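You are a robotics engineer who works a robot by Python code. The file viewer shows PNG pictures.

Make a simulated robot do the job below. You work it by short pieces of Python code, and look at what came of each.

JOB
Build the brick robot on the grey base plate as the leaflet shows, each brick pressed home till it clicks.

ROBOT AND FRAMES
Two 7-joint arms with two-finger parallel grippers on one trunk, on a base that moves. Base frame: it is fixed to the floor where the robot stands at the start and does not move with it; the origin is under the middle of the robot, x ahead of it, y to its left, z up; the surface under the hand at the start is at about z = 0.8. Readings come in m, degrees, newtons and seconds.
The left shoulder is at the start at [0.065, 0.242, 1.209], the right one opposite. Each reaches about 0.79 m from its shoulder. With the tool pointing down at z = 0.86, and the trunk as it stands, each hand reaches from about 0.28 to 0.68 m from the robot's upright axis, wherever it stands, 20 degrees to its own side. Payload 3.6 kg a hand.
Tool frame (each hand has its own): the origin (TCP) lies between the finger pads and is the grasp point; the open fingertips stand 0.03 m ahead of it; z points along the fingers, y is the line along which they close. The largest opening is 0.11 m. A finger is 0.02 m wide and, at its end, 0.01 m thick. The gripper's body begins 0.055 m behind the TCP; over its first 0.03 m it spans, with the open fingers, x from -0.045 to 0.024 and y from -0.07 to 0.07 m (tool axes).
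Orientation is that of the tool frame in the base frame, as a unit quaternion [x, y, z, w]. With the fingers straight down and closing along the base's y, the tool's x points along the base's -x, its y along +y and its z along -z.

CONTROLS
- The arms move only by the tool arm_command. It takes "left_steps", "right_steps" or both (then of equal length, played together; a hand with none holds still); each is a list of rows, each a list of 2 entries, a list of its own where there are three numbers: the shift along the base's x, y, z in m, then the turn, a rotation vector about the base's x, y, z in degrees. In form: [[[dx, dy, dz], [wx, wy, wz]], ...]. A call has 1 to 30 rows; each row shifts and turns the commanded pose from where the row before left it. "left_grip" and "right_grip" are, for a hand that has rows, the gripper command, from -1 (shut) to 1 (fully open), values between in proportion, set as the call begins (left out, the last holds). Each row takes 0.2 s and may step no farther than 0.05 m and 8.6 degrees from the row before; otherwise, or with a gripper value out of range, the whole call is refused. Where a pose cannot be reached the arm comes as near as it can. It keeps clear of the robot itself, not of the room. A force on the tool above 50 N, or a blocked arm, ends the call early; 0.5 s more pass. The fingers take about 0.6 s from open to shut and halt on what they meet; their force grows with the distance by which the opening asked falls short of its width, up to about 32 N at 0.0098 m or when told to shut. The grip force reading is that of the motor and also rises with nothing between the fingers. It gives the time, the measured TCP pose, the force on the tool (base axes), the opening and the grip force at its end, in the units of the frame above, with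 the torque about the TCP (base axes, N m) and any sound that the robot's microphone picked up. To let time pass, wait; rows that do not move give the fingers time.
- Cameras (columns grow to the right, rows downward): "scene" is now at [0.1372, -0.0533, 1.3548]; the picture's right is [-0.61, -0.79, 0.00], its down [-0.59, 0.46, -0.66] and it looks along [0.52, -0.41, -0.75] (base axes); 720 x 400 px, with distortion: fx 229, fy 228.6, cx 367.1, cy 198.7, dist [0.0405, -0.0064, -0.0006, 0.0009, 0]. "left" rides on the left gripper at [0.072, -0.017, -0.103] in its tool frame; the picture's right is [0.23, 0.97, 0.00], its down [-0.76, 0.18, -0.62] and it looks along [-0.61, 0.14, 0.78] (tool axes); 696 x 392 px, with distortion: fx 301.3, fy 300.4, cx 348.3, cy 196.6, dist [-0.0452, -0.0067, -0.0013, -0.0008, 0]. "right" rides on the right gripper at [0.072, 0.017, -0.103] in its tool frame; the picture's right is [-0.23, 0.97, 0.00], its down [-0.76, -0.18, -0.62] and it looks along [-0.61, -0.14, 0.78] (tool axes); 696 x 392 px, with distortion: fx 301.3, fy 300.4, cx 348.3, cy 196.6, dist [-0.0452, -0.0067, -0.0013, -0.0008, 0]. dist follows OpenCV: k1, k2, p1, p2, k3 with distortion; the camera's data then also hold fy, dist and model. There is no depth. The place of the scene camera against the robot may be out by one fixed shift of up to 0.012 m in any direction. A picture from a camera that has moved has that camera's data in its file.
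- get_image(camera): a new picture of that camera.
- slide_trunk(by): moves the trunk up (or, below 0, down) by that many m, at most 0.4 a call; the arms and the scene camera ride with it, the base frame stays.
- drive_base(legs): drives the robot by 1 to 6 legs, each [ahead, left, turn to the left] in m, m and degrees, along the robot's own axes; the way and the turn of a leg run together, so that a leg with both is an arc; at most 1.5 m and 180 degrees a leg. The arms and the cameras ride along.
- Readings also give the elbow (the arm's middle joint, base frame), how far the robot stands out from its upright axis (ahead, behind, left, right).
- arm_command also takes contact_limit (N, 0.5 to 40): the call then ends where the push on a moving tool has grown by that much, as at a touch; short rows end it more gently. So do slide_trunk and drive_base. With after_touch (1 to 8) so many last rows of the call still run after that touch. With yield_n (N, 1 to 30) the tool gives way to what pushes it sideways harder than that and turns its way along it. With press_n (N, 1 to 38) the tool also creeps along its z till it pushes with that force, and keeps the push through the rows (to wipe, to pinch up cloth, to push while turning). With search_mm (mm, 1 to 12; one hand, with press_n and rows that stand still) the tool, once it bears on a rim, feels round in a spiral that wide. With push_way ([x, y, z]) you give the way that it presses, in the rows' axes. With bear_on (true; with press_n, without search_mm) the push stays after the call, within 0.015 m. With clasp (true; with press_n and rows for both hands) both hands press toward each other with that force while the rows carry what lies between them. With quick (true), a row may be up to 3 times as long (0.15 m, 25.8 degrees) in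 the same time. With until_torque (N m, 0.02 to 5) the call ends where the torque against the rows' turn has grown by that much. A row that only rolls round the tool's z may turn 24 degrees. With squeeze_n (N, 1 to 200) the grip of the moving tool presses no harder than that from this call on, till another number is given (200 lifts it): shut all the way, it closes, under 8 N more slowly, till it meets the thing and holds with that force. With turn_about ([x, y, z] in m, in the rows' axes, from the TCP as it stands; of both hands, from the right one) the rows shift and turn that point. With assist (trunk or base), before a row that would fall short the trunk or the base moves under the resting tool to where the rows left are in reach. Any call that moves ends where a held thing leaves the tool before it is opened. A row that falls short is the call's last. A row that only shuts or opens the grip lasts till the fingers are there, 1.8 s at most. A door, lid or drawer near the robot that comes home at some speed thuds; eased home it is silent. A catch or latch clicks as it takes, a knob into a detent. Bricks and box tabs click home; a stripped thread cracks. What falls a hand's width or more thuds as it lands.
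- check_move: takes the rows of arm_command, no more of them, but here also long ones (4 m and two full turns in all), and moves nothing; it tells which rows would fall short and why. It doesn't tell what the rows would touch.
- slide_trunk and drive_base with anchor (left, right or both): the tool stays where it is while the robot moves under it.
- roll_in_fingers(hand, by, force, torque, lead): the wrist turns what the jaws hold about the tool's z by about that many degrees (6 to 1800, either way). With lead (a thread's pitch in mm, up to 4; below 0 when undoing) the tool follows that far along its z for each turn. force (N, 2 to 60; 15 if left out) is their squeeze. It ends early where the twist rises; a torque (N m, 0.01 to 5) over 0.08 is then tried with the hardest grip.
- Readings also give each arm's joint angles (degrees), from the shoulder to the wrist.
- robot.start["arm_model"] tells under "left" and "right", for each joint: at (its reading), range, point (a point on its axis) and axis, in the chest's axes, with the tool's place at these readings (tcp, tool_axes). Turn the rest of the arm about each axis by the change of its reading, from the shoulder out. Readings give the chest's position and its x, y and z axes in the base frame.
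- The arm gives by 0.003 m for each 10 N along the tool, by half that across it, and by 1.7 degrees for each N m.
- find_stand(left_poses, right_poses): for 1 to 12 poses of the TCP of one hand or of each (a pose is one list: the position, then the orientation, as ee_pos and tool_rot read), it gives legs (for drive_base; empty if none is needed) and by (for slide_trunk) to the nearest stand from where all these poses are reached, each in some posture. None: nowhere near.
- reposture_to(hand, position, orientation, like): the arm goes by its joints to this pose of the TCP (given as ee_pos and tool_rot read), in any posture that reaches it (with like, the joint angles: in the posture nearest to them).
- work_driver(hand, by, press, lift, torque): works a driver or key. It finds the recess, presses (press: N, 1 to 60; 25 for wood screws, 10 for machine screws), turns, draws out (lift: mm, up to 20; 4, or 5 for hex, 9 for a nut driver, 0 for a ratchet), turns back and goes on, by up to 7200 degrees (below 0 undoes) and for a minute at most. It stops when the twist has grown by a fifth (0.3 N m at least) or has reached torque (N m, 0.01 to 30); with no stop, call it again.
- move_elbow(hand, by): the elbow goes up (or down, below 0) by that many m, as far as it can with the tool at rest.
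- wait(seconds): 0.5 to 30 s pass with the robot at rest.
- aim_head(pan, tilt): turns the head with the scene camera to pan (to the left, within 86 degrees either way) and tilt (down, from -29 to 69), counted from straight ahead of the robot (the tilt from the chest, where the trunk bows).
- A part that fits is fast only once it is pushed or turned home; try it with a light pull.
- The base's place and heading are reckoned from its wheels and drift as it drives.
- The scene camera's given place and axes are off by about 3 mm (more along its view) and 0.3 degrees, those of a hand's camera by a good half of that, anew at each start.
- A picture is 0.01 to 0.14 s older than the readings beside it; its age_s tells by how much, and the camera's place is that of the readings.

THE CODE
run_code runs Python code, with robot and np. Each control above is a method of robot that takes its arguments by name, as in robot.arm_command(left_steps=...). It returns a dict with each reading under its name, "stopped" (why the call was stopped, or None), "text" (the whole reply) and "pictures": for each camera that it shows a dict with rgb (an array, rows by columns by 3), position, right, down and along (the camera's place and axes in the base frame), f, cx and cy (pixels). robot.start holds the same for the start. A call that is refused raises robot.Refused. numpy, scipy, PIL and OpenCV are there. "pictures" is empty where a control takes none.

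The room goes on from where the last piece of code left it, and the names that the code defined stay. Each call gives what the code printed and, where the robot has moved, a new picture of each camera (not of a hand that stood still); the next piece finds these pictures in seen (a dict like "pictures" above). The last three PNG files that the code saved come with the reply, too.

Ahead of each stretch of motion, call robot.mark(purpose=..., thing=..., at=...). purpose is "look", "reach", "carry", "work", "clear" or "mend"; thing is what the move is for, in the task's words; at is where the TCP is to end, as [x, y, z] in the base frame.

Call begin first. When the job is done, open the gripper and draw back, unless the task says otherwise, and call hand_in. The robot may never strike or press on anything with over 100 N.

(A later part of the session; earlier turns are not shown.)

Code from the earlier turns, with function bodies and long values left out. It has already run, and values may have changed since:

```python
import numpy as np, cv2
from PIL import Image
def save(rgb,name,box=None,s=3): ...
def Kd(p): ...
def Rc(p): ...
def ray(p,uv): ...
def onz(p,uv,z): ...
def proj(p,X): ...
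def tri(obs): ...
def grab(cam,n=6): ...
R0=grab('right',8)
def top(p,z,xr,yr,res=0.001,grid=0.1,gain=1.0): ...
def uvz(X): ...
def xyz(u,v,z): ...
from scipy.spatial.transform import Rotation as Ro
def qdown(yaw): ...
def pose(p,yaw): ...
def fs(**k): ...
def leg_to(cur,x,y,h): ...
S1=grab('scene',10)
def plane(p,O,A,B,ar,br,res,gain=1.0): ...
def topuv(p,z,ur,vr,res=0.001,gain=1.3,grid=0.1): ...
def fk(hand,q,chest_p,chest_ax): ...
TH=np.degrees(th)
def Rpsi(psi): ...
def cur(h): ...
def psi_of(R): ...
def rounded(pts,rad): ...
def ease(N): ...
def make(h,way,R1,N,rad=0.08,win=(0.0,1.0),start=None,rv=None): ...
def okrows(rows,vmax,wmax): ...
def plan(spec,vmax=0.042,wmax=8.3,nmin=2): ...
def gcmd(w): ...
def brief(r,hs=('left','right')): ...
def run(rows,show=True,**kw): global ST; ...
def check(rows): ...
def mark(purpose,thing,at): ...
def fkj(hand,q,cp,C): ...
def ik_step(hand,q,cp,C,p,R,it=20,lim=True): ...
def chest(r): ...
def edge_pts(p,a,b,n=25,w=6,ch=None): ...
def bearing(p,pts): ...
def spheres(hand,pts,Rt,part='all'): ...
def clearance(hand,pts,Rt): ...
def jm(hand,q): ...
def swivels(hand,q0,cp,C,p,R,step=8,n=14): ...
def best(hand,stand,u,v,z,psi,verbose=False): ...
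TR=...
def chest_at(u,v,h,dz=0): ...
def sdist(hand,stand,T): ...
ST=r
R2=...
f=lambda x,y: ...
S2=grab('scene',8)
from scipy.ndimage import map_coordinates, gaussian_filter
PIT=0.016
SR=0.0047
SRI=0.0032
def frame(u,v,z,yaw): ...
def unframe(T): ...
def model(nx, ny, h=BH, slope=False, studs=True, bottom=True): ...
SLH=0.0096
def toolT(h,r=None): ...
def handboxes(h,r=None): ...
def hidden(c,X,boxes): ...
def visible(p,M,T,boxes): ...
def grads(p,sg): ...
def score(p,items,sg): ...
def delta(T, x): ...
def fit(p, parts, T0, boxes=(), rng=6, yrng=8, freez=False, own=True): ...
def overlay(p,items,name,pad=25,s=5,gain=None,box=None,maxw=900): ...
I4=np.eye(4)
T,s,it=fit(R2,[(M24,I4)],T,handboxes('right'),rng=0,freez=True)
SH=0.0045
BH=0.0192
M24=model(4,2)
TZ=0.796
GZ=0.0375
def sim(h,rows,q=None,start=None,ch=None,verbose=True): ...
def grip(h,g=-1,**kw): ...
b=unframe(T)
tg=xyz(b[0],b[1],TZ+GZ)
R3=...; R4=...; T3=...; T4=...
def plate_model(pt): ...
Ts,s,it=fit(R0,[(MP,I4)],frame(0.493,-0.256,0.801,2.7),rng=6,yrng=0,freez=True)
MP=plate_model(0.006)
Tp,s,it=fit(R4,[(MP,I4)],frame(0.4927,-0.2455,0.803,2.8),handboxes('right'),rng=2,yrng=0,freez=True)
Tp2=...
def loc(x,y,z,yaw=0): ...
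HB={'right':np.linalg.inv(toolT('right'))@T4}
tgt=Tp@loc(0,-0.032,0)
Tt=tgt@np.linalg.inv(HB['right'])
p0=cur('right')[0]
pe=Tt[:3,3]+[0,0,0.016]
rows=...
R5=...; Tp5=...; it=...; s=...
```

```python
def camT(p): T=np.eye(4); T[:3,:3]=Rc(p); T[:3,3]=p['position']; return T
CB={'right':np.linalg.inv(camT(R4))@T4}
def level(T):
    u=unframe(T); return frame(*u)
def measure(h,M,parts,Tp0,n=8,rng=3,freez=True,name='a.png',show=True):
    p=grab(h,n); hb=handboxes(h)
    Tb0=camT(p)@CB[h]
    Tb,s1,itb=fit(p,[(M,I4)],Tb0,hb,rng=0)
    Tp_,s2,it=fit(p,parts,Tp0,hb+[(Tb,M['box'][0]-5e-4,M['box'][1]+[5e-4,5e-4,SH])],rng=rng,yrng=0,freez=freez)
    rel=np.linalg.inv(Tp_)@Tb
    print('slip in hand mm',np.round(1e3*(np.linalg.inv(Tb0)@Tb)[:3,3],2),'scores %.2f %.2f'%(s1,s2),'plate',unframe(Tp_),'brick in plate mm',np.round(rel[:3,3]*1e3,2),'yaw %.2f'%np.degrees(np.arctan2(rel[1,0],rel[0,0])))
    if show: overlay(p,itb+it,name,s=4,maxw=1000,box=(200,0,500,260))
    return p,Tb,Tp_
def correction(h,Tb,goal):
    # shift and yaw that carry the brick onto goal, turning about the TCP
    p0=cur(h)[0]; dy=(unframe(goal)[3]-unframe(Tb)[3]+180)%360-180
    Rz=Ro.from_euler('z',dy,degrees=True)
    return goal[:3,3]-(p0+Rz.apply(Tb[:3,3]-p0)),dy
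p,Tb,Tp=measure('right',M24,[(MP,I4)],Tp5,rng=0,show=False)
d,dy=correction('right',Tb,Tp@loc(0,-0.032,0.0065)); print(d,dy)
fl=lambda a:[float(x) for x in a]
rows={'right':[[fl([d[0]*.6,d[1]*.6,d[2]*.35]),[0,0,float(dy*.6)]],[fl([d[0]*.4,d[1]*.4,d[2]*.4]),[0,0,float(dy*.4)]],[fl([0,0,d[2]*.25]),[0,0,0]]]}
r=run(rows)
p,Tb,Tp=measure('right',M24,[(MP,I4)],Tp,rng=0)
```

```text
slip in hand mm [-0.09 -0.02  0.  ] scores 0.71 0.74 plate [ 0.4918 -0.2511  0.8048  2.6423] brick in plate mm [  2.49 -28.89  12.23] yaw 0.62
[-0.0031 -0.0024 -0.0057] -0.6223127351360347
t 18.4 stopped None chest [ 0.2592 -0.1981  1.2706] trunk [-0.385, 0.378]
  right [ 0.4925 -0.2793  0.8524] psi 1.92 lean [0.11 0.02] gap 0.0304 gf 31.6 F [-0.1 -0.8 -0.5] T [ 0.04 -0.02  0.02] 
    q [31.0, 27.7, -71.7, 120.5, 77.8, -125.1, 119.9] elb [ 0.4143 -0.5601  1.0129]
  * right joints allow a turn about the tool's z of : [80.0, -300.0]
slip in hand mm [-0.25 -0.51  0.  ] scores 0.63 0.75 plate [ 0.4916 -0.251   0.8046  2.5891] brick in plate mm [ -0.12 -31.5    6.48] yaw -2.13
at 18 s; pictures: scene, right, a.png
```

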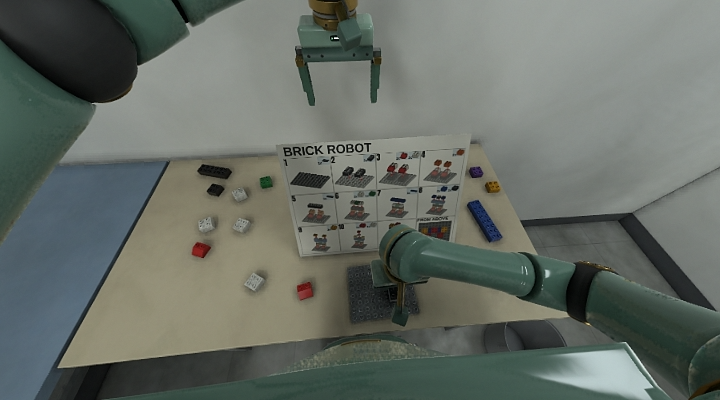

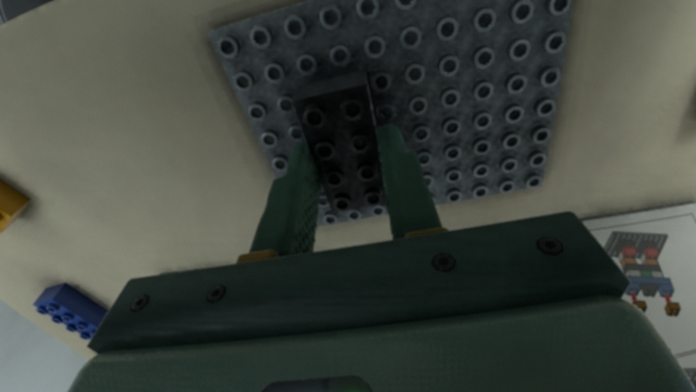

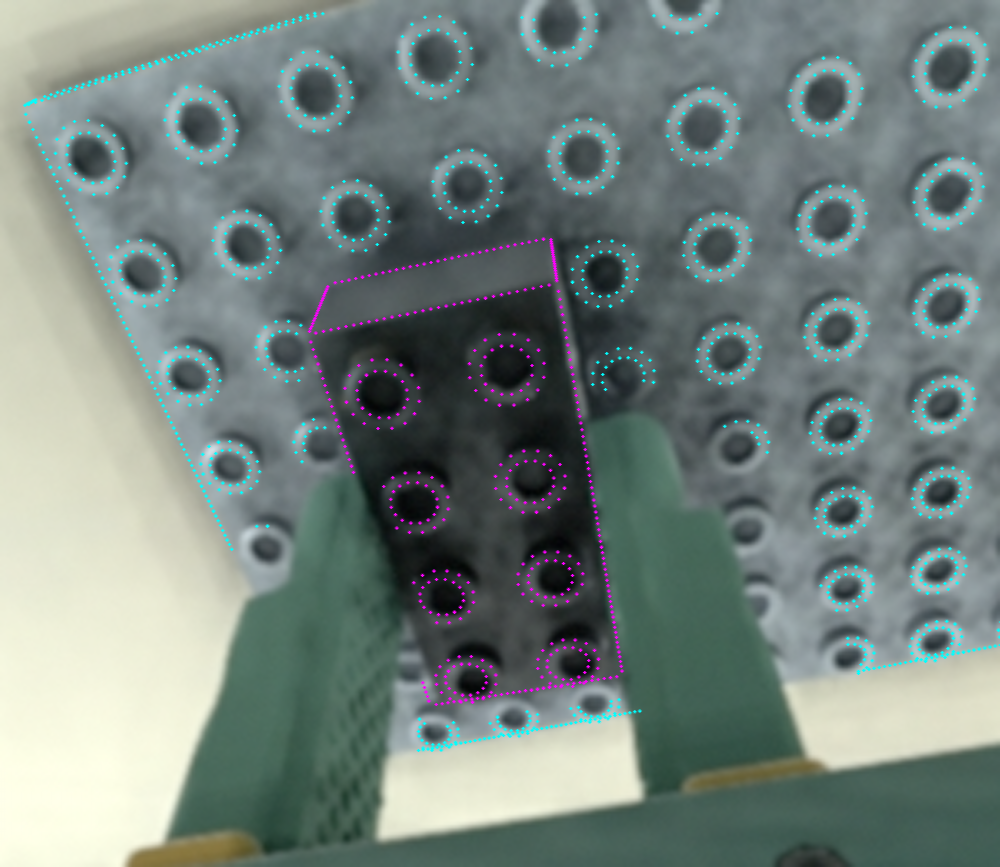

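```python
Tb=camT(p)@CB['right']; rel=np.linalg.inv(Tp)@Tb; print(rel[:3,3],np.degrees(np.arctan2(rel[1,0],rel[0,0])), Tb[:3,2])
d,dy=correction('right',Tb,Tp@loc(0,-0.032,0.0058)); print(d,dy)
Z0=[[0,0,0],[0,0,0]]
mark('work','black 2x4 brick',cur('right')[0]+d-[0,0,0.0058])
r=run({'right':[[fl(d),[0,0,float(dy*0.7)]]]})
r=run({'right':[Z0]*6},press_n=22)
print(r['text'][-900:])
p,Tb,Tp_=measure('right',M24,[(MP,I4)],Tp,rng=0)
```

```text
[ 0.0001 -0.031   0.0065] -0.5596089932677407 [ 0.0016 -0.0027  1.    ]
[-0.0004 -0.0009 -0.0007] 0.5596089932677444
t 19.1 stopped None chest [ 0.2592 -0.1982  1.2706] trunk [-0.385, 0.378]
  right [ 0.4925 -0.2829  0.853 ] psi 2.51 lean [0.11 0.02] gap 0.0304 gf 32.4 F [-0.1 -0.7  0.4] T [0.02 0.02 0.03] 
    q [31.0, 28.0, -71.8, 120.8, 77.8, -125.0, 119.4] elb [ 0.4172 -0.5603  1.0155]
  * right joints allow a turn about the tool's z of : [80.0, -300.0]
t 20.4 stopped None chest [ 0.2572 -0.1967  1.2705] trunk [-0.385, 0.378]
  right [ 0.4923 -0.2805  0.8473] psi 2.62 lean [ 0.47 -0.04] gap 0.0304 gf 32.1 F [-1.7 -3.2 22.3] T [-0.25 -0.21 -0.06] 
    q [30.5, 27.8, -71.8, 119.8, 76.4, -123.9, 118.2] elb [ 0.414  -0.5578  1.012 ]
  * left_mean force : [0.08, -0.13, -0.19]
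  * right_mean force : [-1.3, -2.6, 17.04]
  * right joints allow a turn about the tool's z of : [90.0, -300.0]
torque: [-0.01, 0.01, -0.01]
left_finger_gap: 0.1097
left_finger_force: 0.1
left_joint angles: [103.9, 0.5, -90.2, 53.4, 137.0, -117.4, 92.2]
left_elbow: [0.5667, -0.1455, 1.3182]
right_ee_pos: [0.3931, -0.4081, 0.8473]
right_tool_rot: [0.12, 0.993, -0.001, 0.004]
right_contact_force: [-2.5, -2.6, 22.3]
right_mean force: [-1.3, -2.6, 17.04]
right_wrist_torque: [-0.3, -0.13, -0.06]
right_finger_gap: 0.0304
right_finger_force: 32.1
right_joint angles: [30.5, 27.8, -71.8, 119.8, 76.4, -123.9, 118.2]
right_elbow: [0.2397, -0.652, 1.012]
right joints allow a turn about the tool's z of: [90.0, -300.0]
trunk travel left (down, up): [-0.385, 0.378]
robot x, y, heading: [0.1641, -0.2533, -15.9]
stands out: [0.606, 0.281, 0.298, 0.429]
chest position: [0.1912, -0.2613, 1.2705]
chest axes: [[0.9583, -0.2735, -0.0821], [0.2745, 0.9616, 0.0002], [0.0789, -0.0227, 0.9966]]
head pan, tilt: [-5.1, 56.1]
slip in hand mm [-0.29 -0.54  0.  ] scores 0.62 0.76 plate [ 0.491  -0.2509  0.8047  2.5963] brick in plate mm [ -0.19 -32.57   1.88] yaw -1.69
at 20 s; pictures: scene, right, a.png
```

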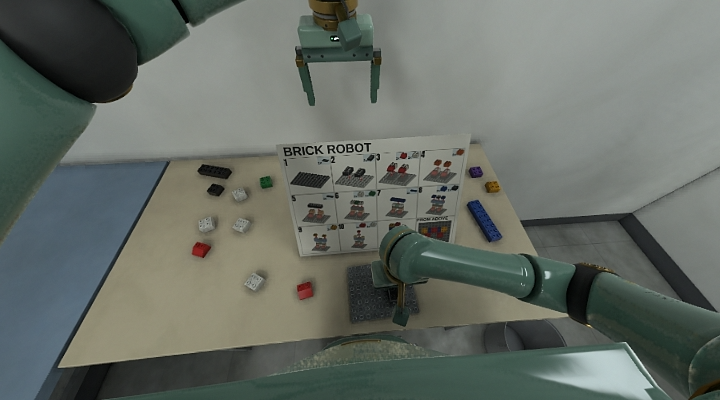

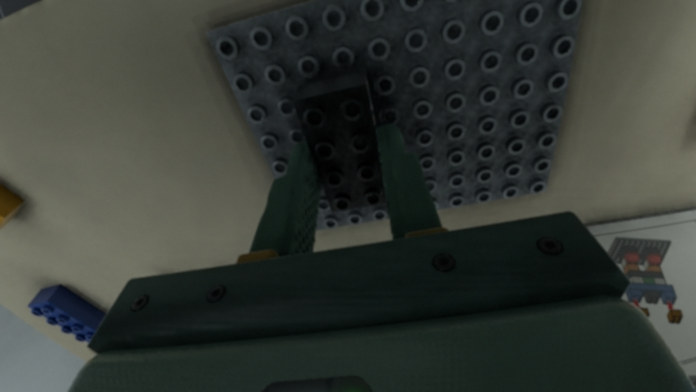

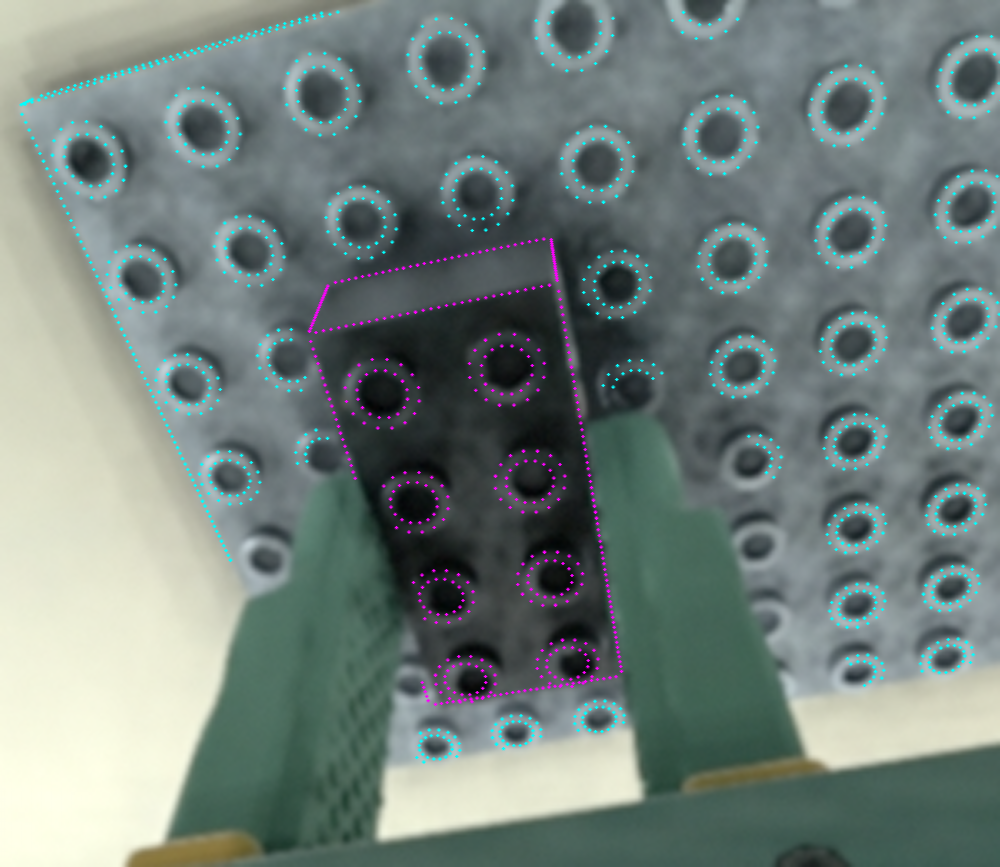

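```python
r=run({'right':[Z0]*5},press_n=36)
p,Tb,Tp_=measure('right',M24,[(MP,I4)],Tp,rng=0,show=False)
print((np.linalg.inv(Tp_)@camT(p)@CB['right'])[:3,3])
```

```text
t 21.6 stopped None chest [ 0.257  -0.1982  1.2709] trunk [-0.385, 0.378]
  right [ 0.4923 -0.2805  0.8473] psi 2.62 lean [0.45 0.08] gap 0.0304 gf 32.7 F [-2.2 -6.3 36.4] T [-0.24  0.04 -0.03] 
    q [30.5, 27.8, -71.7, 119.7, 76.3, -123.7, 117.9] elb [ 0.414  -0.5578  1.012 ]
  * left_mean force : [0.15, -0.15, -0.01]
  * right_mean force : [-3.4, -4.73, 34.07]
  * right joints allow a turn about the tool's z of : [90.0, -300.0]
slip in hand mm [-0.26 -0.53  0.  ] scores 0.63 0.76 plate [ 0.4911 -0.2509  0.8047  2.6009] brick in plate mm [ -0.14 -32.48   1.83] yaw -1.54
[ 0.0001 -0.032   0.0018]
at 22 s; pictures: scene
```

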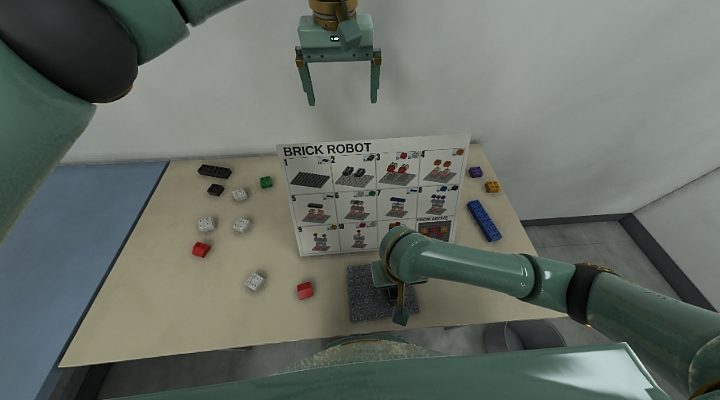

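```python
r=robot.wait(seconds=0.5); ST=r; brief(r,['right'])
p=grab('right',8); print('cam z now',p['position'][2],'at grasp',R4['position'][2],R3['position'][2])
Tp_,s,it=fit(p,[(MP,I4)],Tp,handboxes('right')+[(camT(p)@CB['right'],M24['box'][0]-5e-4,M24['box'][1]+[5e-4,5e-4,SH])],rng=0,freez=True); print(unframe(Tp_),s)
# studs only, to avoid the silhouette bias
def studs_only(M,h):
    k=M['P'][:,2]>h+1e-4; return dict(M,P=M['P'][k],D=M['D'][k],N=M['N'][k],W=M['W'][k])
for nm,pp,T_ in (('R2',R2,T),('R3',R3,T3),('R4',R4,T4)):
    To,s,_=fit(pp,[(studs_only(M24,BH),I4)],T_,rng=0,freez=True); print(nm,unframe(To),s)
To,s,_=fit(p,[(studs_only(MP,0),I4)],Tp,handboxes('right')+[(camT(p)@CB['right'],M24['box'][0]-5e-4,M24['box'][1]+[5e-4,5e-4,SH])],rng=0,freez=True); print('plate studs',unframe(To),s)
# side face of the plate in R4, straightened
Tq=frame(0.4931,-0.2468,0.8031,2.89)
O_=(Tq@np.array([0,-0.08,0,1]))[:3]
im=plane(R4,O_,Tq[:3,0],np.array([0,0,1.]),(-0.064,0.02),(-0.012,0.008),0.0001,2.0)
for k in range(21): cv2.line(im,(0,k*10),(15 if (8-k)%5 else 40,k*10),(255,0,255),1)
Image.fromarray(im).save('a.png')
save(np.clip(p['f32']*3,0,255).astype(np.uint8),'b.png',(250,30,440,230),6)
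```

```text
t 22.1 stopped None chest [ 0.257  -0.1982  1.2709] trunk [-0.385, 0.378]
  right [ 0.4923 -0.2805  0.8472] psi 2.62 lean [0.45 0.08] gap 0.0304 gf 31.8 F [-1.5 -5.3 35.8] T [-0.2   0.05 -0.03] 
    q [30.5, 27.8, -71.7, 119.8, 76.3, -123.7, 117.9] elb [ 0.414  -0.5578  1.012 ]
  * left_mean force : [-0.51, -0.03, -0.27]
  * right_mean force : [-3.18, -5.34, 36.23]
cam z now 0.9493 at grasp 0.9399 0.9395
[ 0.4911 -0.2509  0.8047  2.6085] 0.7606200970211863
R2 [ 0.5529 -0.459   0.7986 47.091 ] 0.7476936177778738
R3 [ 0.5535 -0.4599  0.7996 46.8784] 0.6732152270795033
R4 [ 0.5546 -0.4616  0.7999 46.8014] 0.6825422484672921
plate studs [ 0.4911 -0.2509  0.8047  2.6305] 0.8466354511703684
at 22 s; pictures: scene, a.png, b.png
```

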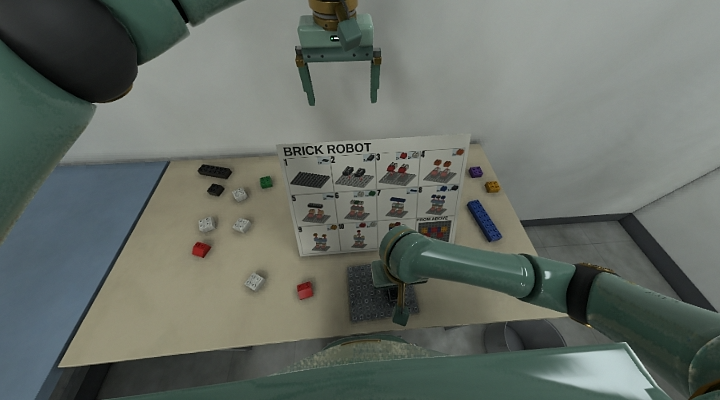

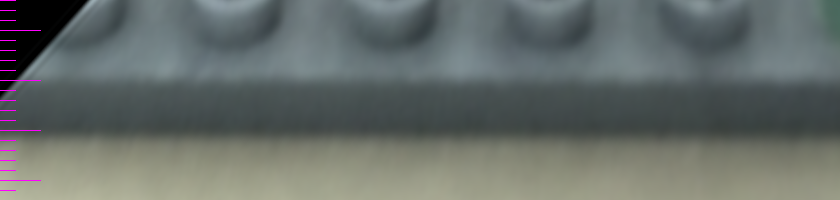

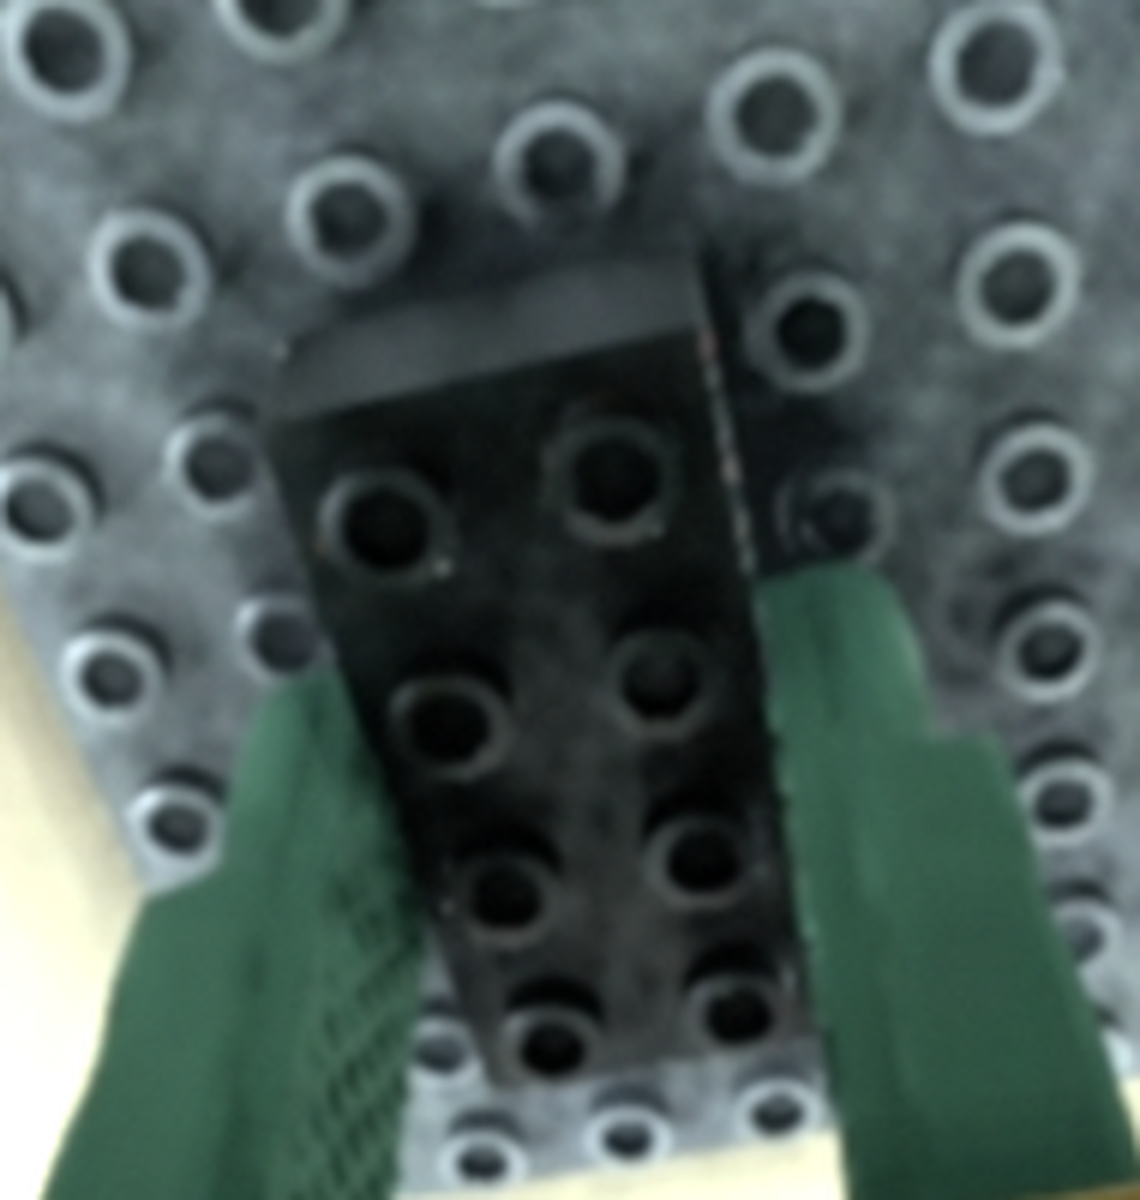

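```python
def grads(p,sg):
    key='h%.1f'%sg
    if key not in p:
        im=(p['f32'] if 'f32' in p else p['rgb'].astype(np.float32))/16.
        p[key]=np.concatenate([gaussian_filter(im,(sg,sg,0),order=(0,1,0)),gaussian_filter(im,(sg,sg,0),order=(1,0,0))],2).astype(np.float32)*sg
    return p[key]
TZ=0.7998; MP=plate_model(0.005)
hb4=[(Tx@np.eye(4),lo,hi) for Tx,lo,hi in handboxes('right')]
Tcam=camT(R4)@np.linalg.inv(camT(p)); hb4=[(Tcam@Tx,lo,hi) for Tx,lo,hi in hb4]
for M in (M24,studs_only(M24,BH)):
    To,s,_=fit(R4,[(M,I4)],frame(0.5546,-0.4616,TZ,46.9),hb4,rng=0); print(unframe(To),s)
    To2,s,_=fit(R4,[(M,I4)],To,hb4,rng=0,freez=True); print('   free z',unframe(To2),s)
To,s,_=fit(R4,[(M24,I4)],frame(0.5546,-0.4616,TZ,46.9),hb4,rng=0)
CB['right']=np.linalg.inv(camT(R4))@To
Tb=camT(p)@CB['right']; rel=np.linalg.inv(Tp_)@Tb; print(rel[:3,3],np.degrees(np.arctan2(rel[1,0],rel[0,0])))
```

```text
[ 0.5554 -0.4618  0.7998 45.4774] 0.509012872313471
   free z [ 0.5562 -0.4609  0.7972 46.7456] 0.5756718116664487
[ 0.5546 -0.4616  0.7998 46.8328] 0.4331446389942028
   free z [ 0.5545 -0.4617  0.8001 46.7879] 0.43360583026834726
[-0.0012 -0.0321  0.0047] -1.6668514278738455
at 22 s; pictures: none, as the robot has not moved
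```

```python
import inspect
def model(nx,ny,h=None,slope=False,studs=True,bottom=True,ins=None):
    h=BH if h is None else h; ins=INS if ins is None else ins
    a=nx*PIT/2-ins; b=ny*PIT/2-ins; E=[]
    X,Y,Z=np.eye(3)
    xf=0.0 if slope else -a; hl=SLH if slope else h
    sn=np.array([-(h-hl),0,a]); sn=sn/np.linalg.norm(sn)
    for s in (1,-1):
        E.append(((xf,s*b,h),(a,s*b,h),[Z,s*Y],1))
        if bottom: E.append(((-a,s*b,0),(a,s*b,0),[s*Y],0.6))
        E.append(((a,s*b,0),(a,s*b,h),[X,s*Y],1)); E.append(((-a,s*b,0),(-a,s*b,hl),[-X,s*Y],1))
        if bottom: E.append(((s*a,-b,0),(s*a,b,0),[s*X],0.6))
        if slope: E.append(((-a,s*b,hl),(0,s*b,h),[sn,s*Y],1))
    E.append(((a,-b,h),(a,b,h),[Z,X],1)); E.append(((xf,-b,h),(xf,b,h),[Z,sn if slope else -X],1))
    if slope: E.append(((-a,-b,hl),(-a,b,hl),[sn,-X],1))
    P_=[];D_=[];N_=[];W_=[]
    for p,q,ns,w in E:
        p=np.array(p);q=np.array(q);L_=np.linalg.norm(q-p); n=max(2,int(round(L_/0.004))*4)
        for t in np.linspace(0.001/L_,1-0.001/L_,n):
            P_.append(p+(q-p)*t);D_.append((q-p)/L_);N_.append([ns[0],ns[-1]]);W_.append(w)
    if studs:
        for i in range(nx):
            if slope and i==0: continue
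            for j in range(ny):
                c=np.array([(i-(nx-1)/2)*PIT,(j-(ny-1)/2)*PIT,h+SH])
                for rr in (SR,SRI):
                    for t in np.linspace(0,2*np.pi,20,endpoint=False):
                        P_.append(c+rr*np.array([np.cos(t),np.sin(t),0]));D_.append([-np.sin(t),np.cos(t),0]);N_.append([Z,Z]);W_.append(1.0)
    return dict(P=np.array(P_),D=np.array(D_),N=np.array(N_),W=np.array(W_),box=(np.array([-a,-b,0]),np.array([a,b,h])))
INS=0.0001
for SR,SRI in ((0.0047,0.0032),(0.0047,0.0028),(0.0045,0.003),(0.0049,0.003),(0.0047,0.003)):
    To,s,_=fit(R5,[(studs_only(plate_model(0.005),0),I4)],Tp5,rng=0,freez=True); print(SR,SRI,unframe(To),round(s,4))
SR,SRI=0.0047,0.003
for INS in (0.0001,0.0002,0.0003,0.0004,0.0005,0.0006):
  for BH in (0.0186,0.0192):
    M=model(4,2); o=[]
    for pp,T_ in ((R2,frame(0.5529,-0.459,TZ,47)),(R3,frame(0.5535,-0.4599,TZ,47))):
        To,s,_=fit(pp,[(M,I4)],T_,rng=0,freez=True); o+=[unframe(To),round(s,4)]
    print(INS,BH,*o)
BH=0.0192
```

```text
0.0047 0.0032 [ 0.4918 -0.2512  0.8049  2.6491] 0.5561
0.0047 0.0028 [ 0.4918 -0.2512  0.805   2.6454] 0.612
0.0045 0.003 [ 0.4917 -0.2512  0.8049  2.6362] 0.5854
0.0049 0.003 [ 0.4918 -0.2512  0.805   2.6475] 0.5849
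0.0047 0.003 [ 0.4918 -0.2512  0.8049  2.6433] 0.5938
0.0001 0.0186 [ 0.5539 -0.4587  0.7976 46.8929] 0.6304 [ 0.5544 -0.4592  0.7985 47.1303] 0.528
0.0001 0.0192 [ 0.554  -0.4587  0.7969 46.9748] 0.6305 [ 0.5545 -0.4592  0.7978 47.1383] 0.5282
0.0002 0.0186 [ 0.5536 -0.4588  0.7981 46.898 ] 0.6354 [ 0.5542 -0.4594  0.7989 47.1386] 0.5358
0.0002 0.0192 [ 0.5537 -0.4588  0.7974 46.9469] 0.6355 [ 0.5543 -0.4593  0.7982 47.1543] 0.5359
0.0003 0.0186 [ 0.5533 -0.4589  0.7987 46.8829] 0.6391 [ 0.554  -0.4595  0.7992 47.1587] 0.5416
0.0003 0.0192 [ 0.5534 -0.4589  0.798  46.9164] 0.6394 [ 0.5541 -0.4595  0.7986 47.164 ] 0.5416
0.0004 0.0186 [ 0.553  -0.4589  0.7992 46.8689] 0.6412 [ 0.5539 -0.4596  0.7996 47.1478] 0.5455
0.0004 0.0192 [ 0.5531 -0.4589  0.7984 46.9102] 0.6415 [ 0.5539 -0.4596  0.7989 47.1437] 0.5455
0.0005 0.0186 [ 0.5527 -0.459   0.7997 46.9172] 0.6418 [ 0.5537 -0.4598  0.8    47.122 ] 0.5477
0.0005 0.0192 [ 0.5528 -0.459   0.799  46.9185] 0.6422 [ 0.5537 -0.4597  0.7993 47.138 ] 0.5475
0.0006 0.0186 [ 0.5524 -0.4591  0.8002 46.9041] 0.6407 [ 0.5535 -0.4599  0.8004 47.1225] 0.5476
0.0006 0.0192 [ 0.5525 -0.4591  0.7995 46.8977] 0.6411 [ 0.5535 -0.4598  0.7997 47.1256] 0.5472
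at 22 s; pictures: none, as the robot has not moved
```

```python
INS=0.00055; SR,SRI=0.0047,0.0028
M24=model(4,2); M22=model(2,2); M26=model(6,2); M28=model(8,2); MP=plate_model(0.005)
To,s,_=fit(R4,[(M24,I4)],frame(0.5546,-0.4616,TZ,47.1),hb4,rng=0); print(unframe(To),s)
CB['right']=np.linalg.inv(camT(R4))@To
Tb=camT(p)@CB['right']; rel=np.linalg.inv(Tp_)@Tb; print(rel[:3,3],np.degrees(np.arctan2(rel[1,0],rel[0,0])))
d,dy=correction('right',Tb,Tp_@loc(0,-0.032,0.0045)); print(d,dy)
mark('mend','black 2x4 brick',cur('right')[0]+d)
r=run({'right':[[[0,0,0.008],[0,0,0]],[fl([d[0]/2,d[1]/2,0.004]),[0,0,0]],[fl([d[0]/2,d[1]/2,0]),[0,0,0]]]})
p,Tb,Tp=measure('right',M24,[(MP,I4)],Tp_,rng=0,show=False)
Tb=camT(p)@CB['right']; rel=np.linalg.inv(Tp)@Tb; print(rel[:3,3],np.degrees(np.arctan2(rel[1,0],rel[0,0])))
```

```text
[ 0.5548 -0.4616  0.7998 46.9309] 0.5696263338806525
[-0.0015 -0.0315  0.0047] -0.21338973139638948
[ 0.0014 -0.0008 -0.0002] 0.21338973139637574
t 23.0 stopped None chest [ 0.2596 -0.1969  1.2708] trunk [-0.384, 0.379]
  right [ 0.4945 -0.2822  0.8475] psi 2.51 lean [0.23 0.04] gap 0.0304 gf 31.8 F [-0.9 -0.3 -0.6] T [-0.    0.01 -0.03] 
    q [30.7, 28.1, -71.6, 120.0, 77.0, -123.9, 118.1] elb [ 0.4141 -0.5594  1.0158]
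  * right joints allow a turn about the tool's z of : [80.0, -300.0]
slip in hand mm [ 0.03  0.09 -0.  ] scores 0.41 0.77 plate [ 0.4913 -0.2516  0.8042  2.5241] brick in plate mm [  0.7  -32.42   5.41] yaw -0.12
[ 0.0007 -0.0325  0.0054] -0.17362691643364989
at 23 s; pictures: scene
```

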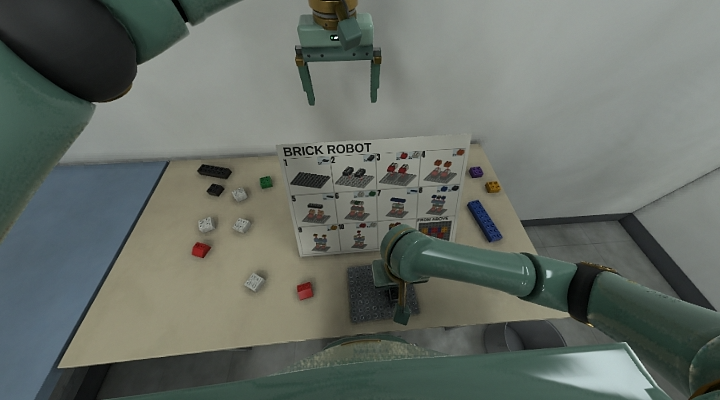

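```python
d,dy=correction('right',Tb,Tp@loc(0,-0.032,0.005)); print(d,dy)
mark('work','black 2x4 brick',cur('right')[0]+d-[0,0,0.005])
r=run({'right':[[fl(d),[0,0,float(dy)]]]},show=False)
r=run({'right':[Z0]*3},press_n=30,search_mm=2)
p,Tb,Tp=measure('right',M24,[(MP,I4)],Tp,rng=0,show=False)
Tb=camT(p)@CB['right']; rel=np.linalg.inv(Tp)@Tb; print(rel[:3,3],np.degrees(np.arctan2(rel[1,0],rel[0,0])))
```

```text
[-0.0005  0.0007 -0.0004] 0.1736269164336477
t 40.3 stopped None chest [ 0.2587 -0.1971  1.2707] trunk [-0.384, 0.379]
  right [ 0.4921 -0.2847  0.8463] psi 3.19 lean [0.45 0.08] gap 0.0304 gf 32.3 F [ 2.6 -2.2  9. ] T [ 0.01  0.09 -0.05] 
    q [30.9, 28.4, -72.5, 119.9, 75.9, -122.8, 117.2] elb [ 0.4188 -0.5618  1.0149]
  * left_mean force : [-0.07, -0.03, 0.0]
  * right_mean force : [-0.07, -0.16, 7.83]
  * right joints allow a turn about the tool's z of : [90.0, -300.0]
  * the right tool went since the first touch : [-0.0016, -0.001, -0.0005]
slip in hand mm [ 0.02  0.03 -0.  ] scores 0.42 0.78 plate [ 0.4904 -0.253   0.8046  2.9445] brick in plate mm [ -0.15 -31.91   3.15] yaw 0.17
[-0.0002 -0.0319  0.0031] 0.05774897455886022
at 40 s; pictures: scene
```

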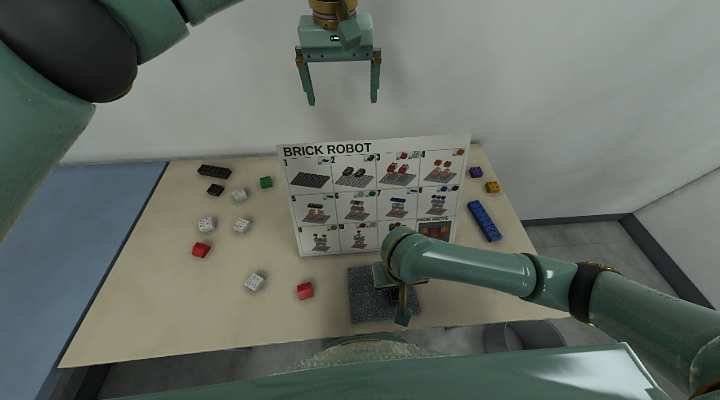

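```python
r=run({'right':[Z0]*5},press_n=30)
p,Tb,Tp=measure('right',M24,[(MP,I4)],Tp,rng=0,show=False)
Tb=camT(p)@CB['right']; rel=np.linalg.inv(Tp)@Tb; print(rel[:3,3],np.degrees(np.arctan2(rel[1,0],rel[0,0])))
```

```text
t 41.4 stopped None chest [ 0.2572 -0.1964  1.2717] trunk [-0.384, 0.379]
  right [ 0.4929 -0.2821  0.843 ] psi 2.85 lean [ 0.47 -0.04] gap 0.0304 gf 31.5 F [ 0.2 -5.5 32.4] T [-0.1   0.19  0.04] 
    q [30.6, 28.2, -72.5, 119.4, 75.0, -122.1, 116.8] elb [ 0.4125 -0.5603  1.0136]
  * left_mean force : [-0.16, -0.23, -0.09]
  * right_mean force : [-0.27, -3.76, 23.23]
  * right joints allow a turn about the tool's z of : [90.0, -300.0]
  * heard : click
slip in hand mm [ 0.08  0.02 -0.  ] scores 0.43 0.79 plate [ 0.4888 -0.2512  0.8047  2.7986] brick in plate mm [ -0.04 -31.9    0.34] yaw 0.03
[-0.0001 -0.0319  0.0003] -0.050313516026219064
at 41 s; pictures: scene
```

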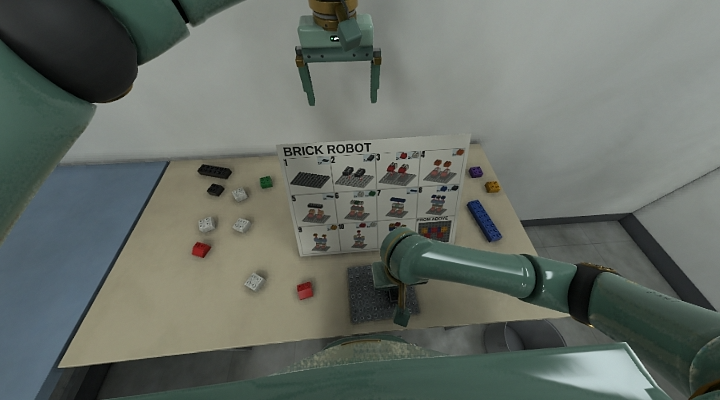

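```python
def release(h,thing,w=0.052):
    F=ST[h+'_contact_force'][2]
    mark('clear',thing,cur(h)[0]+[0,0,0.05])
    r=run({h:[[[0,0,float(max(0,F)*0.0003)],[0,0,0]]]},show=False); print('unloaded F',np.round(uvz(r[h+'_contact_force']),1),r.get('heard'))
    r=run({h:[Z0]},show=False,**{h+'_grip':gcmd(w)}); print('opened',r[h+'_finger_gap'],uvz(r[h+'_ee_pos']),r.get('heard'))
release('right','black 2x4 brick')
def stand_of(r):
    x,y,h=r['robot x, y, heading']; a=uvz([x,y,0]); return a[0],a[1],h-TH
def probe(**k):
    r=robot.find_stand(**k)
    if r['legs'] is None: return None
    x,y,h=ST['robot x, y, heading']
    for a,l,t in r['legs']:
        x+=a*np.cos(np.radians(h))-l*np.sin(np.radians(h)); y+=a*np.sin(np.radians(h))+l*np.cos(np.radians(h)); h+=t
    a=uvz([x,y,0]); return np.round([a[0],a[1],h-TH,r['by']],3)
for u,v in ((0.85,-0.42),(0.88,-0.5),(0.91,-0.56),(0.95,-0.55),(1.0,-0.55),(1.05,-0.5),(1.1,-0.4)):
    print(u,v,probe(right_poses=[pose(xyz(u,v,0.837),30)]),probe(right_poses=[pose(xyz(u,v,1.2),30)]))
```

```text
unloaded F [-0.6  0.9 -0.9] None
opened 0.0524 [ 0.4917 -0.2826  0.843 ] None
0.85 -0.42 [ 0.229 -0.197  0.5   -0.3  ] [ 0.229 -0.197 30.5    0.   ]
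0.88 -0.5 [ 0.304 -0.196 15.5   -0.1  ] [ 0.304 -0.196 30.5   -0.1  ]
0.91 -0.56 [ 0.304 -0.196 30.5   -0.1  ] [ 0.305 -0.271 30.5   -0.1  ]
0.95 -0.55 [ 0.305 -0.346 30.5   -0.1  ] [ 0.305 -0.346 30.5   -0.1  ]
1.0 -0.55 [ 0.305 -0.346 30.5   -0.1  ] [ 0.305 -0.346 30.5   -0.1  ]
1.05 -0.5 [ 0.231 -0.422 60.5   -0.2  ] None
1.1 -0.4 None None
at 43 s; pictures: scene, right
```

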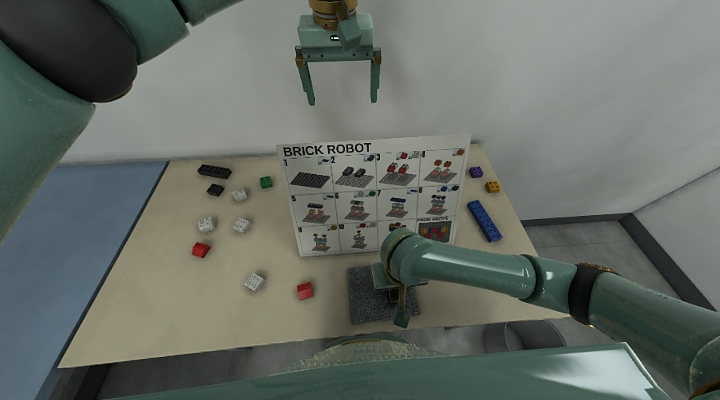

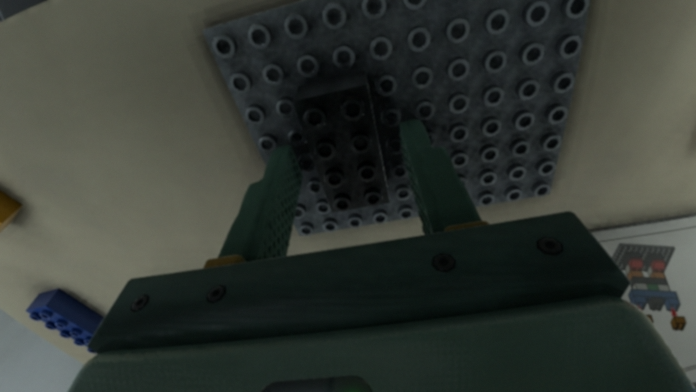

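```python
im=np.clip(R2['f32']*1.8,0,255).astype(np.uint8); x0,y0=440,0; s=4
im=np.ascontiguousarray(cv2.resize(im[0:300,440:696],None,fx=s,fy=s,interpolation=cv2.INTER_CUBIC))
for u,c in ((0.30,(255,0,255)),(0.33,(0,255,255)),(0.36,(255,255,0)),(0.38,(255,128,0)),(0.41,(255,0,0))):
    for z in np.arange(0.3,0.91,0.05):
        a=proj(R2,xyz(u,-0.197,z))[0]; q=(int((a[0]-x0+.5)*s),int((a[1]-y0+.5)*s)); cv2.circle(im,q,3,c,-1); cv2.putText(im,'%.2f'%z,(q[0]+4,q[1]),0,0.4,c,1)
Image.fromarray(im).save('a.png')
Image.fromarray(np.r_[topuv(S1,0.7,(0.3,0.43),(-0.45,0.05),0.0005,1.6,0.02),topuv(S2,0.7,(0.3,0.43),(-0.45,0.05),0.0005,1.6,0.02)]).save('b.png')
print(uvz(S1['position']),uvz(S2['position']))
```

```text
[ 0.3745 -0.2035  1.3439] [ 0.3544 -0.2037  1.4037]
at 43 s; pictures: a.png, b.png
```

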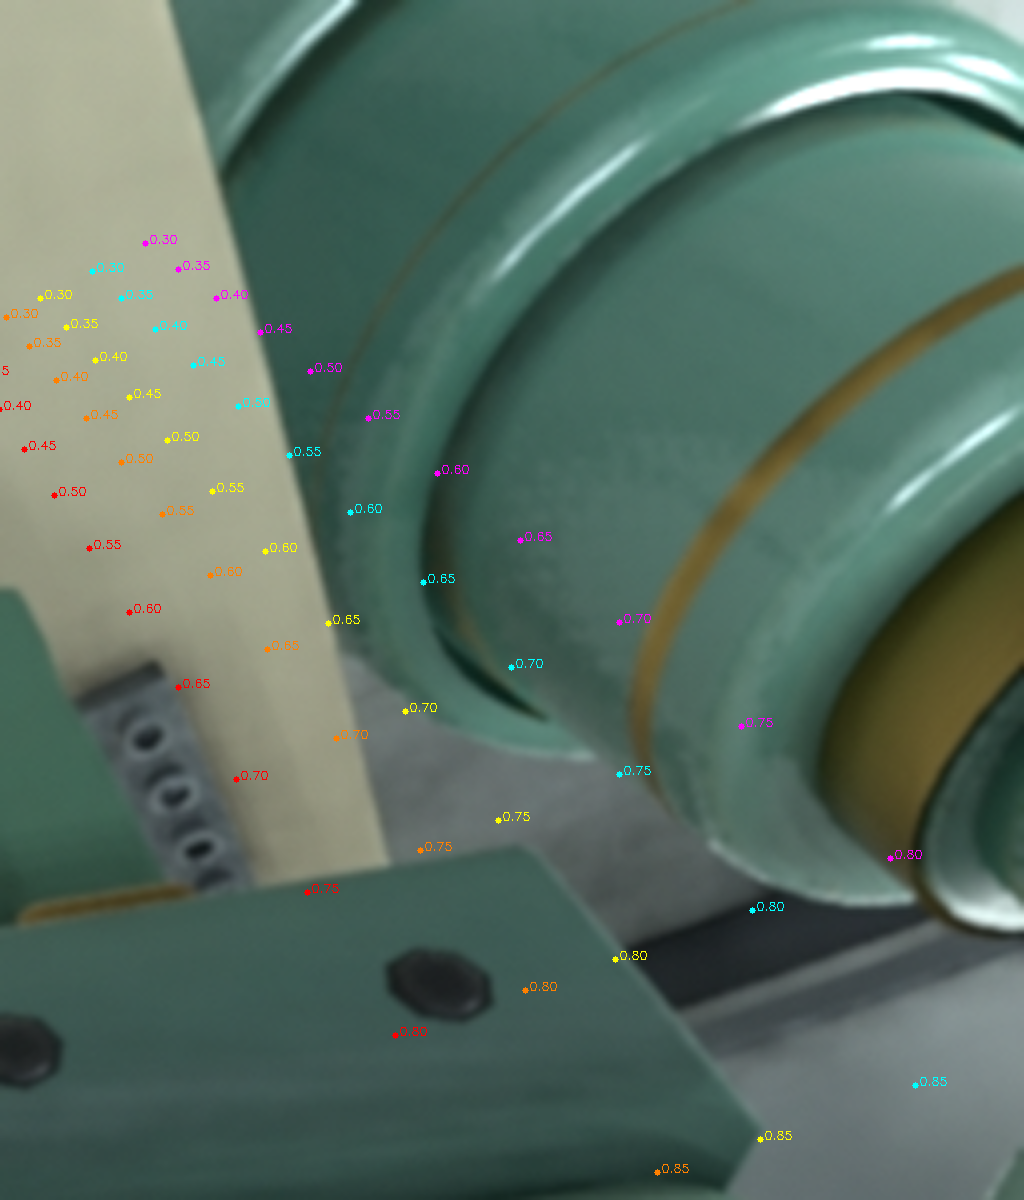

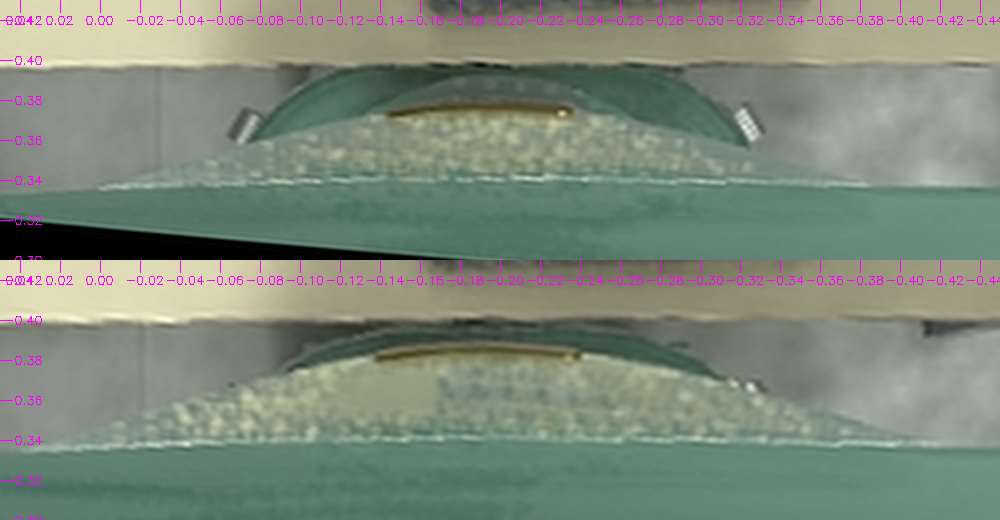

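```python
def chest_at(u,v,h,dz=0.06):
    Rz=Ro.from_euler('z',h+TH,degrees=True).as_matrix(); k=np.clip(1-dz/0.173,0,3)
    return xyz(u,v,0)+Rz@np.array([0.0445*k,0.0,1.2112+dz]), Rz@Ro.from_euler('y',7.26*k,degrees=True).as_matrix()
def carried(p,R,s0,s1):
    Rz=Ro.from_euler('z',s1[2]-s0[2],degrees=True); return xyz(s1[0],s1[1],0)+Rz.apply(p-xyz(s0[0],s0[1],0)),Rz*R
s0=stand_of(ST); RS=(0.275,-0.35,22); print(s0)
p0,R0_=cur('right')
rows1=plan({'right':dict(way=[p0+[0,0,0.06],xyz(0.50,-0.30,0.95)],R1=R0_,rad=0.04)})
q,_=sim('right',rows1['right'])
st=carried(xyz(0.50,-0.30,0.95),R0_,s0,RS); print(uvz(st[0]),psi_of(st[1]))
for way in ([xyz(0.58,-0.39,1.10),xyz(0.68,-0.43,1.15),xyz(0.865,-0.43,1.15),xyz(0.865,-0.425,1.0)],):
    rows2=plan({'right':dict(way=way,R1=Rpsi(47),start=st,rad=0.06)})
    q2,log=sim('right',rows2['right'],q,st,chest_at(*RS)); print(np.round(log[:,0],3))
    st3=(way[-1],Rpsi(47))
    rows3=plan({'right':dict(way=[xyz(0.862,-0.42,0.93),xyz(0.845,-0.417,0.88),xyz(0.845,-0.417,0.837)],R1=Rpsi(47),start=st3)},vmax=0.02)
    q3,log=sim('right',rows3['right'],q2,st3,chest_at(*RS)); print(np.round(log[:,0],3))
best('right',(*RS,0.06),*TR['blkB'],verbose=True)
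```

```text
(np.float64(0.22894051424032405), np.float64(-0.19666199668308057), np.float64(0.4999999999999982))
sim right leaflet 0.088 (row 0) wall 0.442 err 0.0000 jm 10 [  46.   32.  -72.  134.  105. -139.  140.] elb [ 0.4745 -0.5786  1.0659]
[ 0.5651 -0.3468  0.95  ] 24.232881002697695
sim right leaflet 0.013 (row 15) wall 0.071 err 0.0080 jm 1 [  47.   25.  -21.   86.  110. -163.   68.] elb [ 0.6546 -0.5881  1.0763]
[0.051 0.054 0.07  0.092 0.094 0.076 0.053 0.04  0.041 0.051 0.076 0.091 0.091 0.053 0.024 0.013]
sim right leaflet -0.039 (row 3) wall 0.071 err 0.0000 jm 1 [  33.   15.  -15.   73.   61. -121.   26.] elb [ 0.5932 -0.5593  1.0154]
[ 0.007 -0.008 -0.027 -0.039 -0.037 -0.036 -0.034 -0.032 -0.029 -0.027 -0.026]
0.028 6 [  93.   28. -141.   73.  120.  -47.   25.] [ 0.7218 -0.5708  1.2391]
0.026 11 [  91.   30. -136.   73.  117.  -51.   27.] [ 0.7202 -0.5807  1.2306]
0.025 16 [  89.   32. -131.   73.  113.  -54.   29.] [ 0.718  -0.5899  1.2215]
0.024 22 [  86.   34. -125.   73.  110.  -58.   30.] [ 0.7153 -0.5983  1.2117]
0.022 27 [  83.   35. -120.   73.  107.  -62.   32.] [ 0.712  -0.6058  1.2016]
0.021 33 [  80.   37. -114.   73.  105.  -65.   33.] [ 0.7083 -0.6125  1.1911]
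0.019 39 [  77.   37. -108.   73.  102.  -69.   34.] [ 0.7041 -0.6181  1.1804]
0.018 45 [  74.   38. -102.   73.  100.  -72.   34.] [ 0.6995 -0.6228  1.1695]
0.016 51 [ 70.  39. -96.  73.  98. -76.  35.] [ 0.6946 -0.6265  1.1585]
0.015 57 [ 67.  39. -90.  73.  96. -79.  35.] [ 0.6892 -0.6293  1.1474]
0.013 62 [ 63.  39. -84.  73.  94. -83.  36.] [ 0.6836 -0.6311  1.1362]
0.012 61 [ 60.  38. -78.  73.  92. -86.  36.] [ 0.6776 -0.6319  1.125 ]
0.011 61 [ 57.  38. -72.  73.  90. -89.  36.] [ 0.6712 -0.6317  1.1137]
0.009 60 [ 53.  37. -66.  73.  88. -93.  36.] [ 0.6645 -0.6304  1.1024]
0.008 58 [ 50.  35. -60.  73.  85. -96.  35.] [ 0.6574 -0.628   1.0911]
0.006 57 [  47.   34.  -54.   73.   83. -100.   35.] [ 0.65   -0.6243  1.0799]
0.004 55 [  44.   32.  -49.   73.   81. -103.   35.] [ 0.6422 -0.6193  1.0689]
0.001 53 [  42.   30.  -43.   73.   78. -107.   34.] [ 0.6342 -0.613   1.0582]
-0.002 50 [  39.   27.  -37.   73.   75. -110.   33.] [ 0.626  -0.6052  1.048 ]
-0.006 47 [  37.   24.  -31.   73.   72. -113.   32.] [ 0.6178 -0.596   1.0385]
-0.011 44 [  36.   21.  -26.   73.   69. -116.   30.] [ 0.6096 -0.5855  1.0298]
-0.018 41 [  34.   18.  -21.   73.   66. -118.   28.] [ 0.6016 -0.5737  1.0223]
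-0.025 38 [  33.   15.  -15.   73.   62. -121.   26.] [ 0.594  -0.5608  1.016 ]
-0.033 35 [  32.   12.  -10.   73.   58. -122.   24.] [ 0.587  -0.5473  1.0111]
-0.04 31 [  32.    8.   -5.   73.   53. -124.   21.] [ 0.5806 -0.5333  1.0077]
-0.046 28 [  32.    5.   -1.   73.   48. -124.   18.] [ 0.575  -0.5192  1.0057]
-0.049 25 [  32.    2.    4.   73.   44. -125.   14.] [ 0.5701 -0.5052  1.0051]
at 43 s; pictures: none, as the robot has not moved
```

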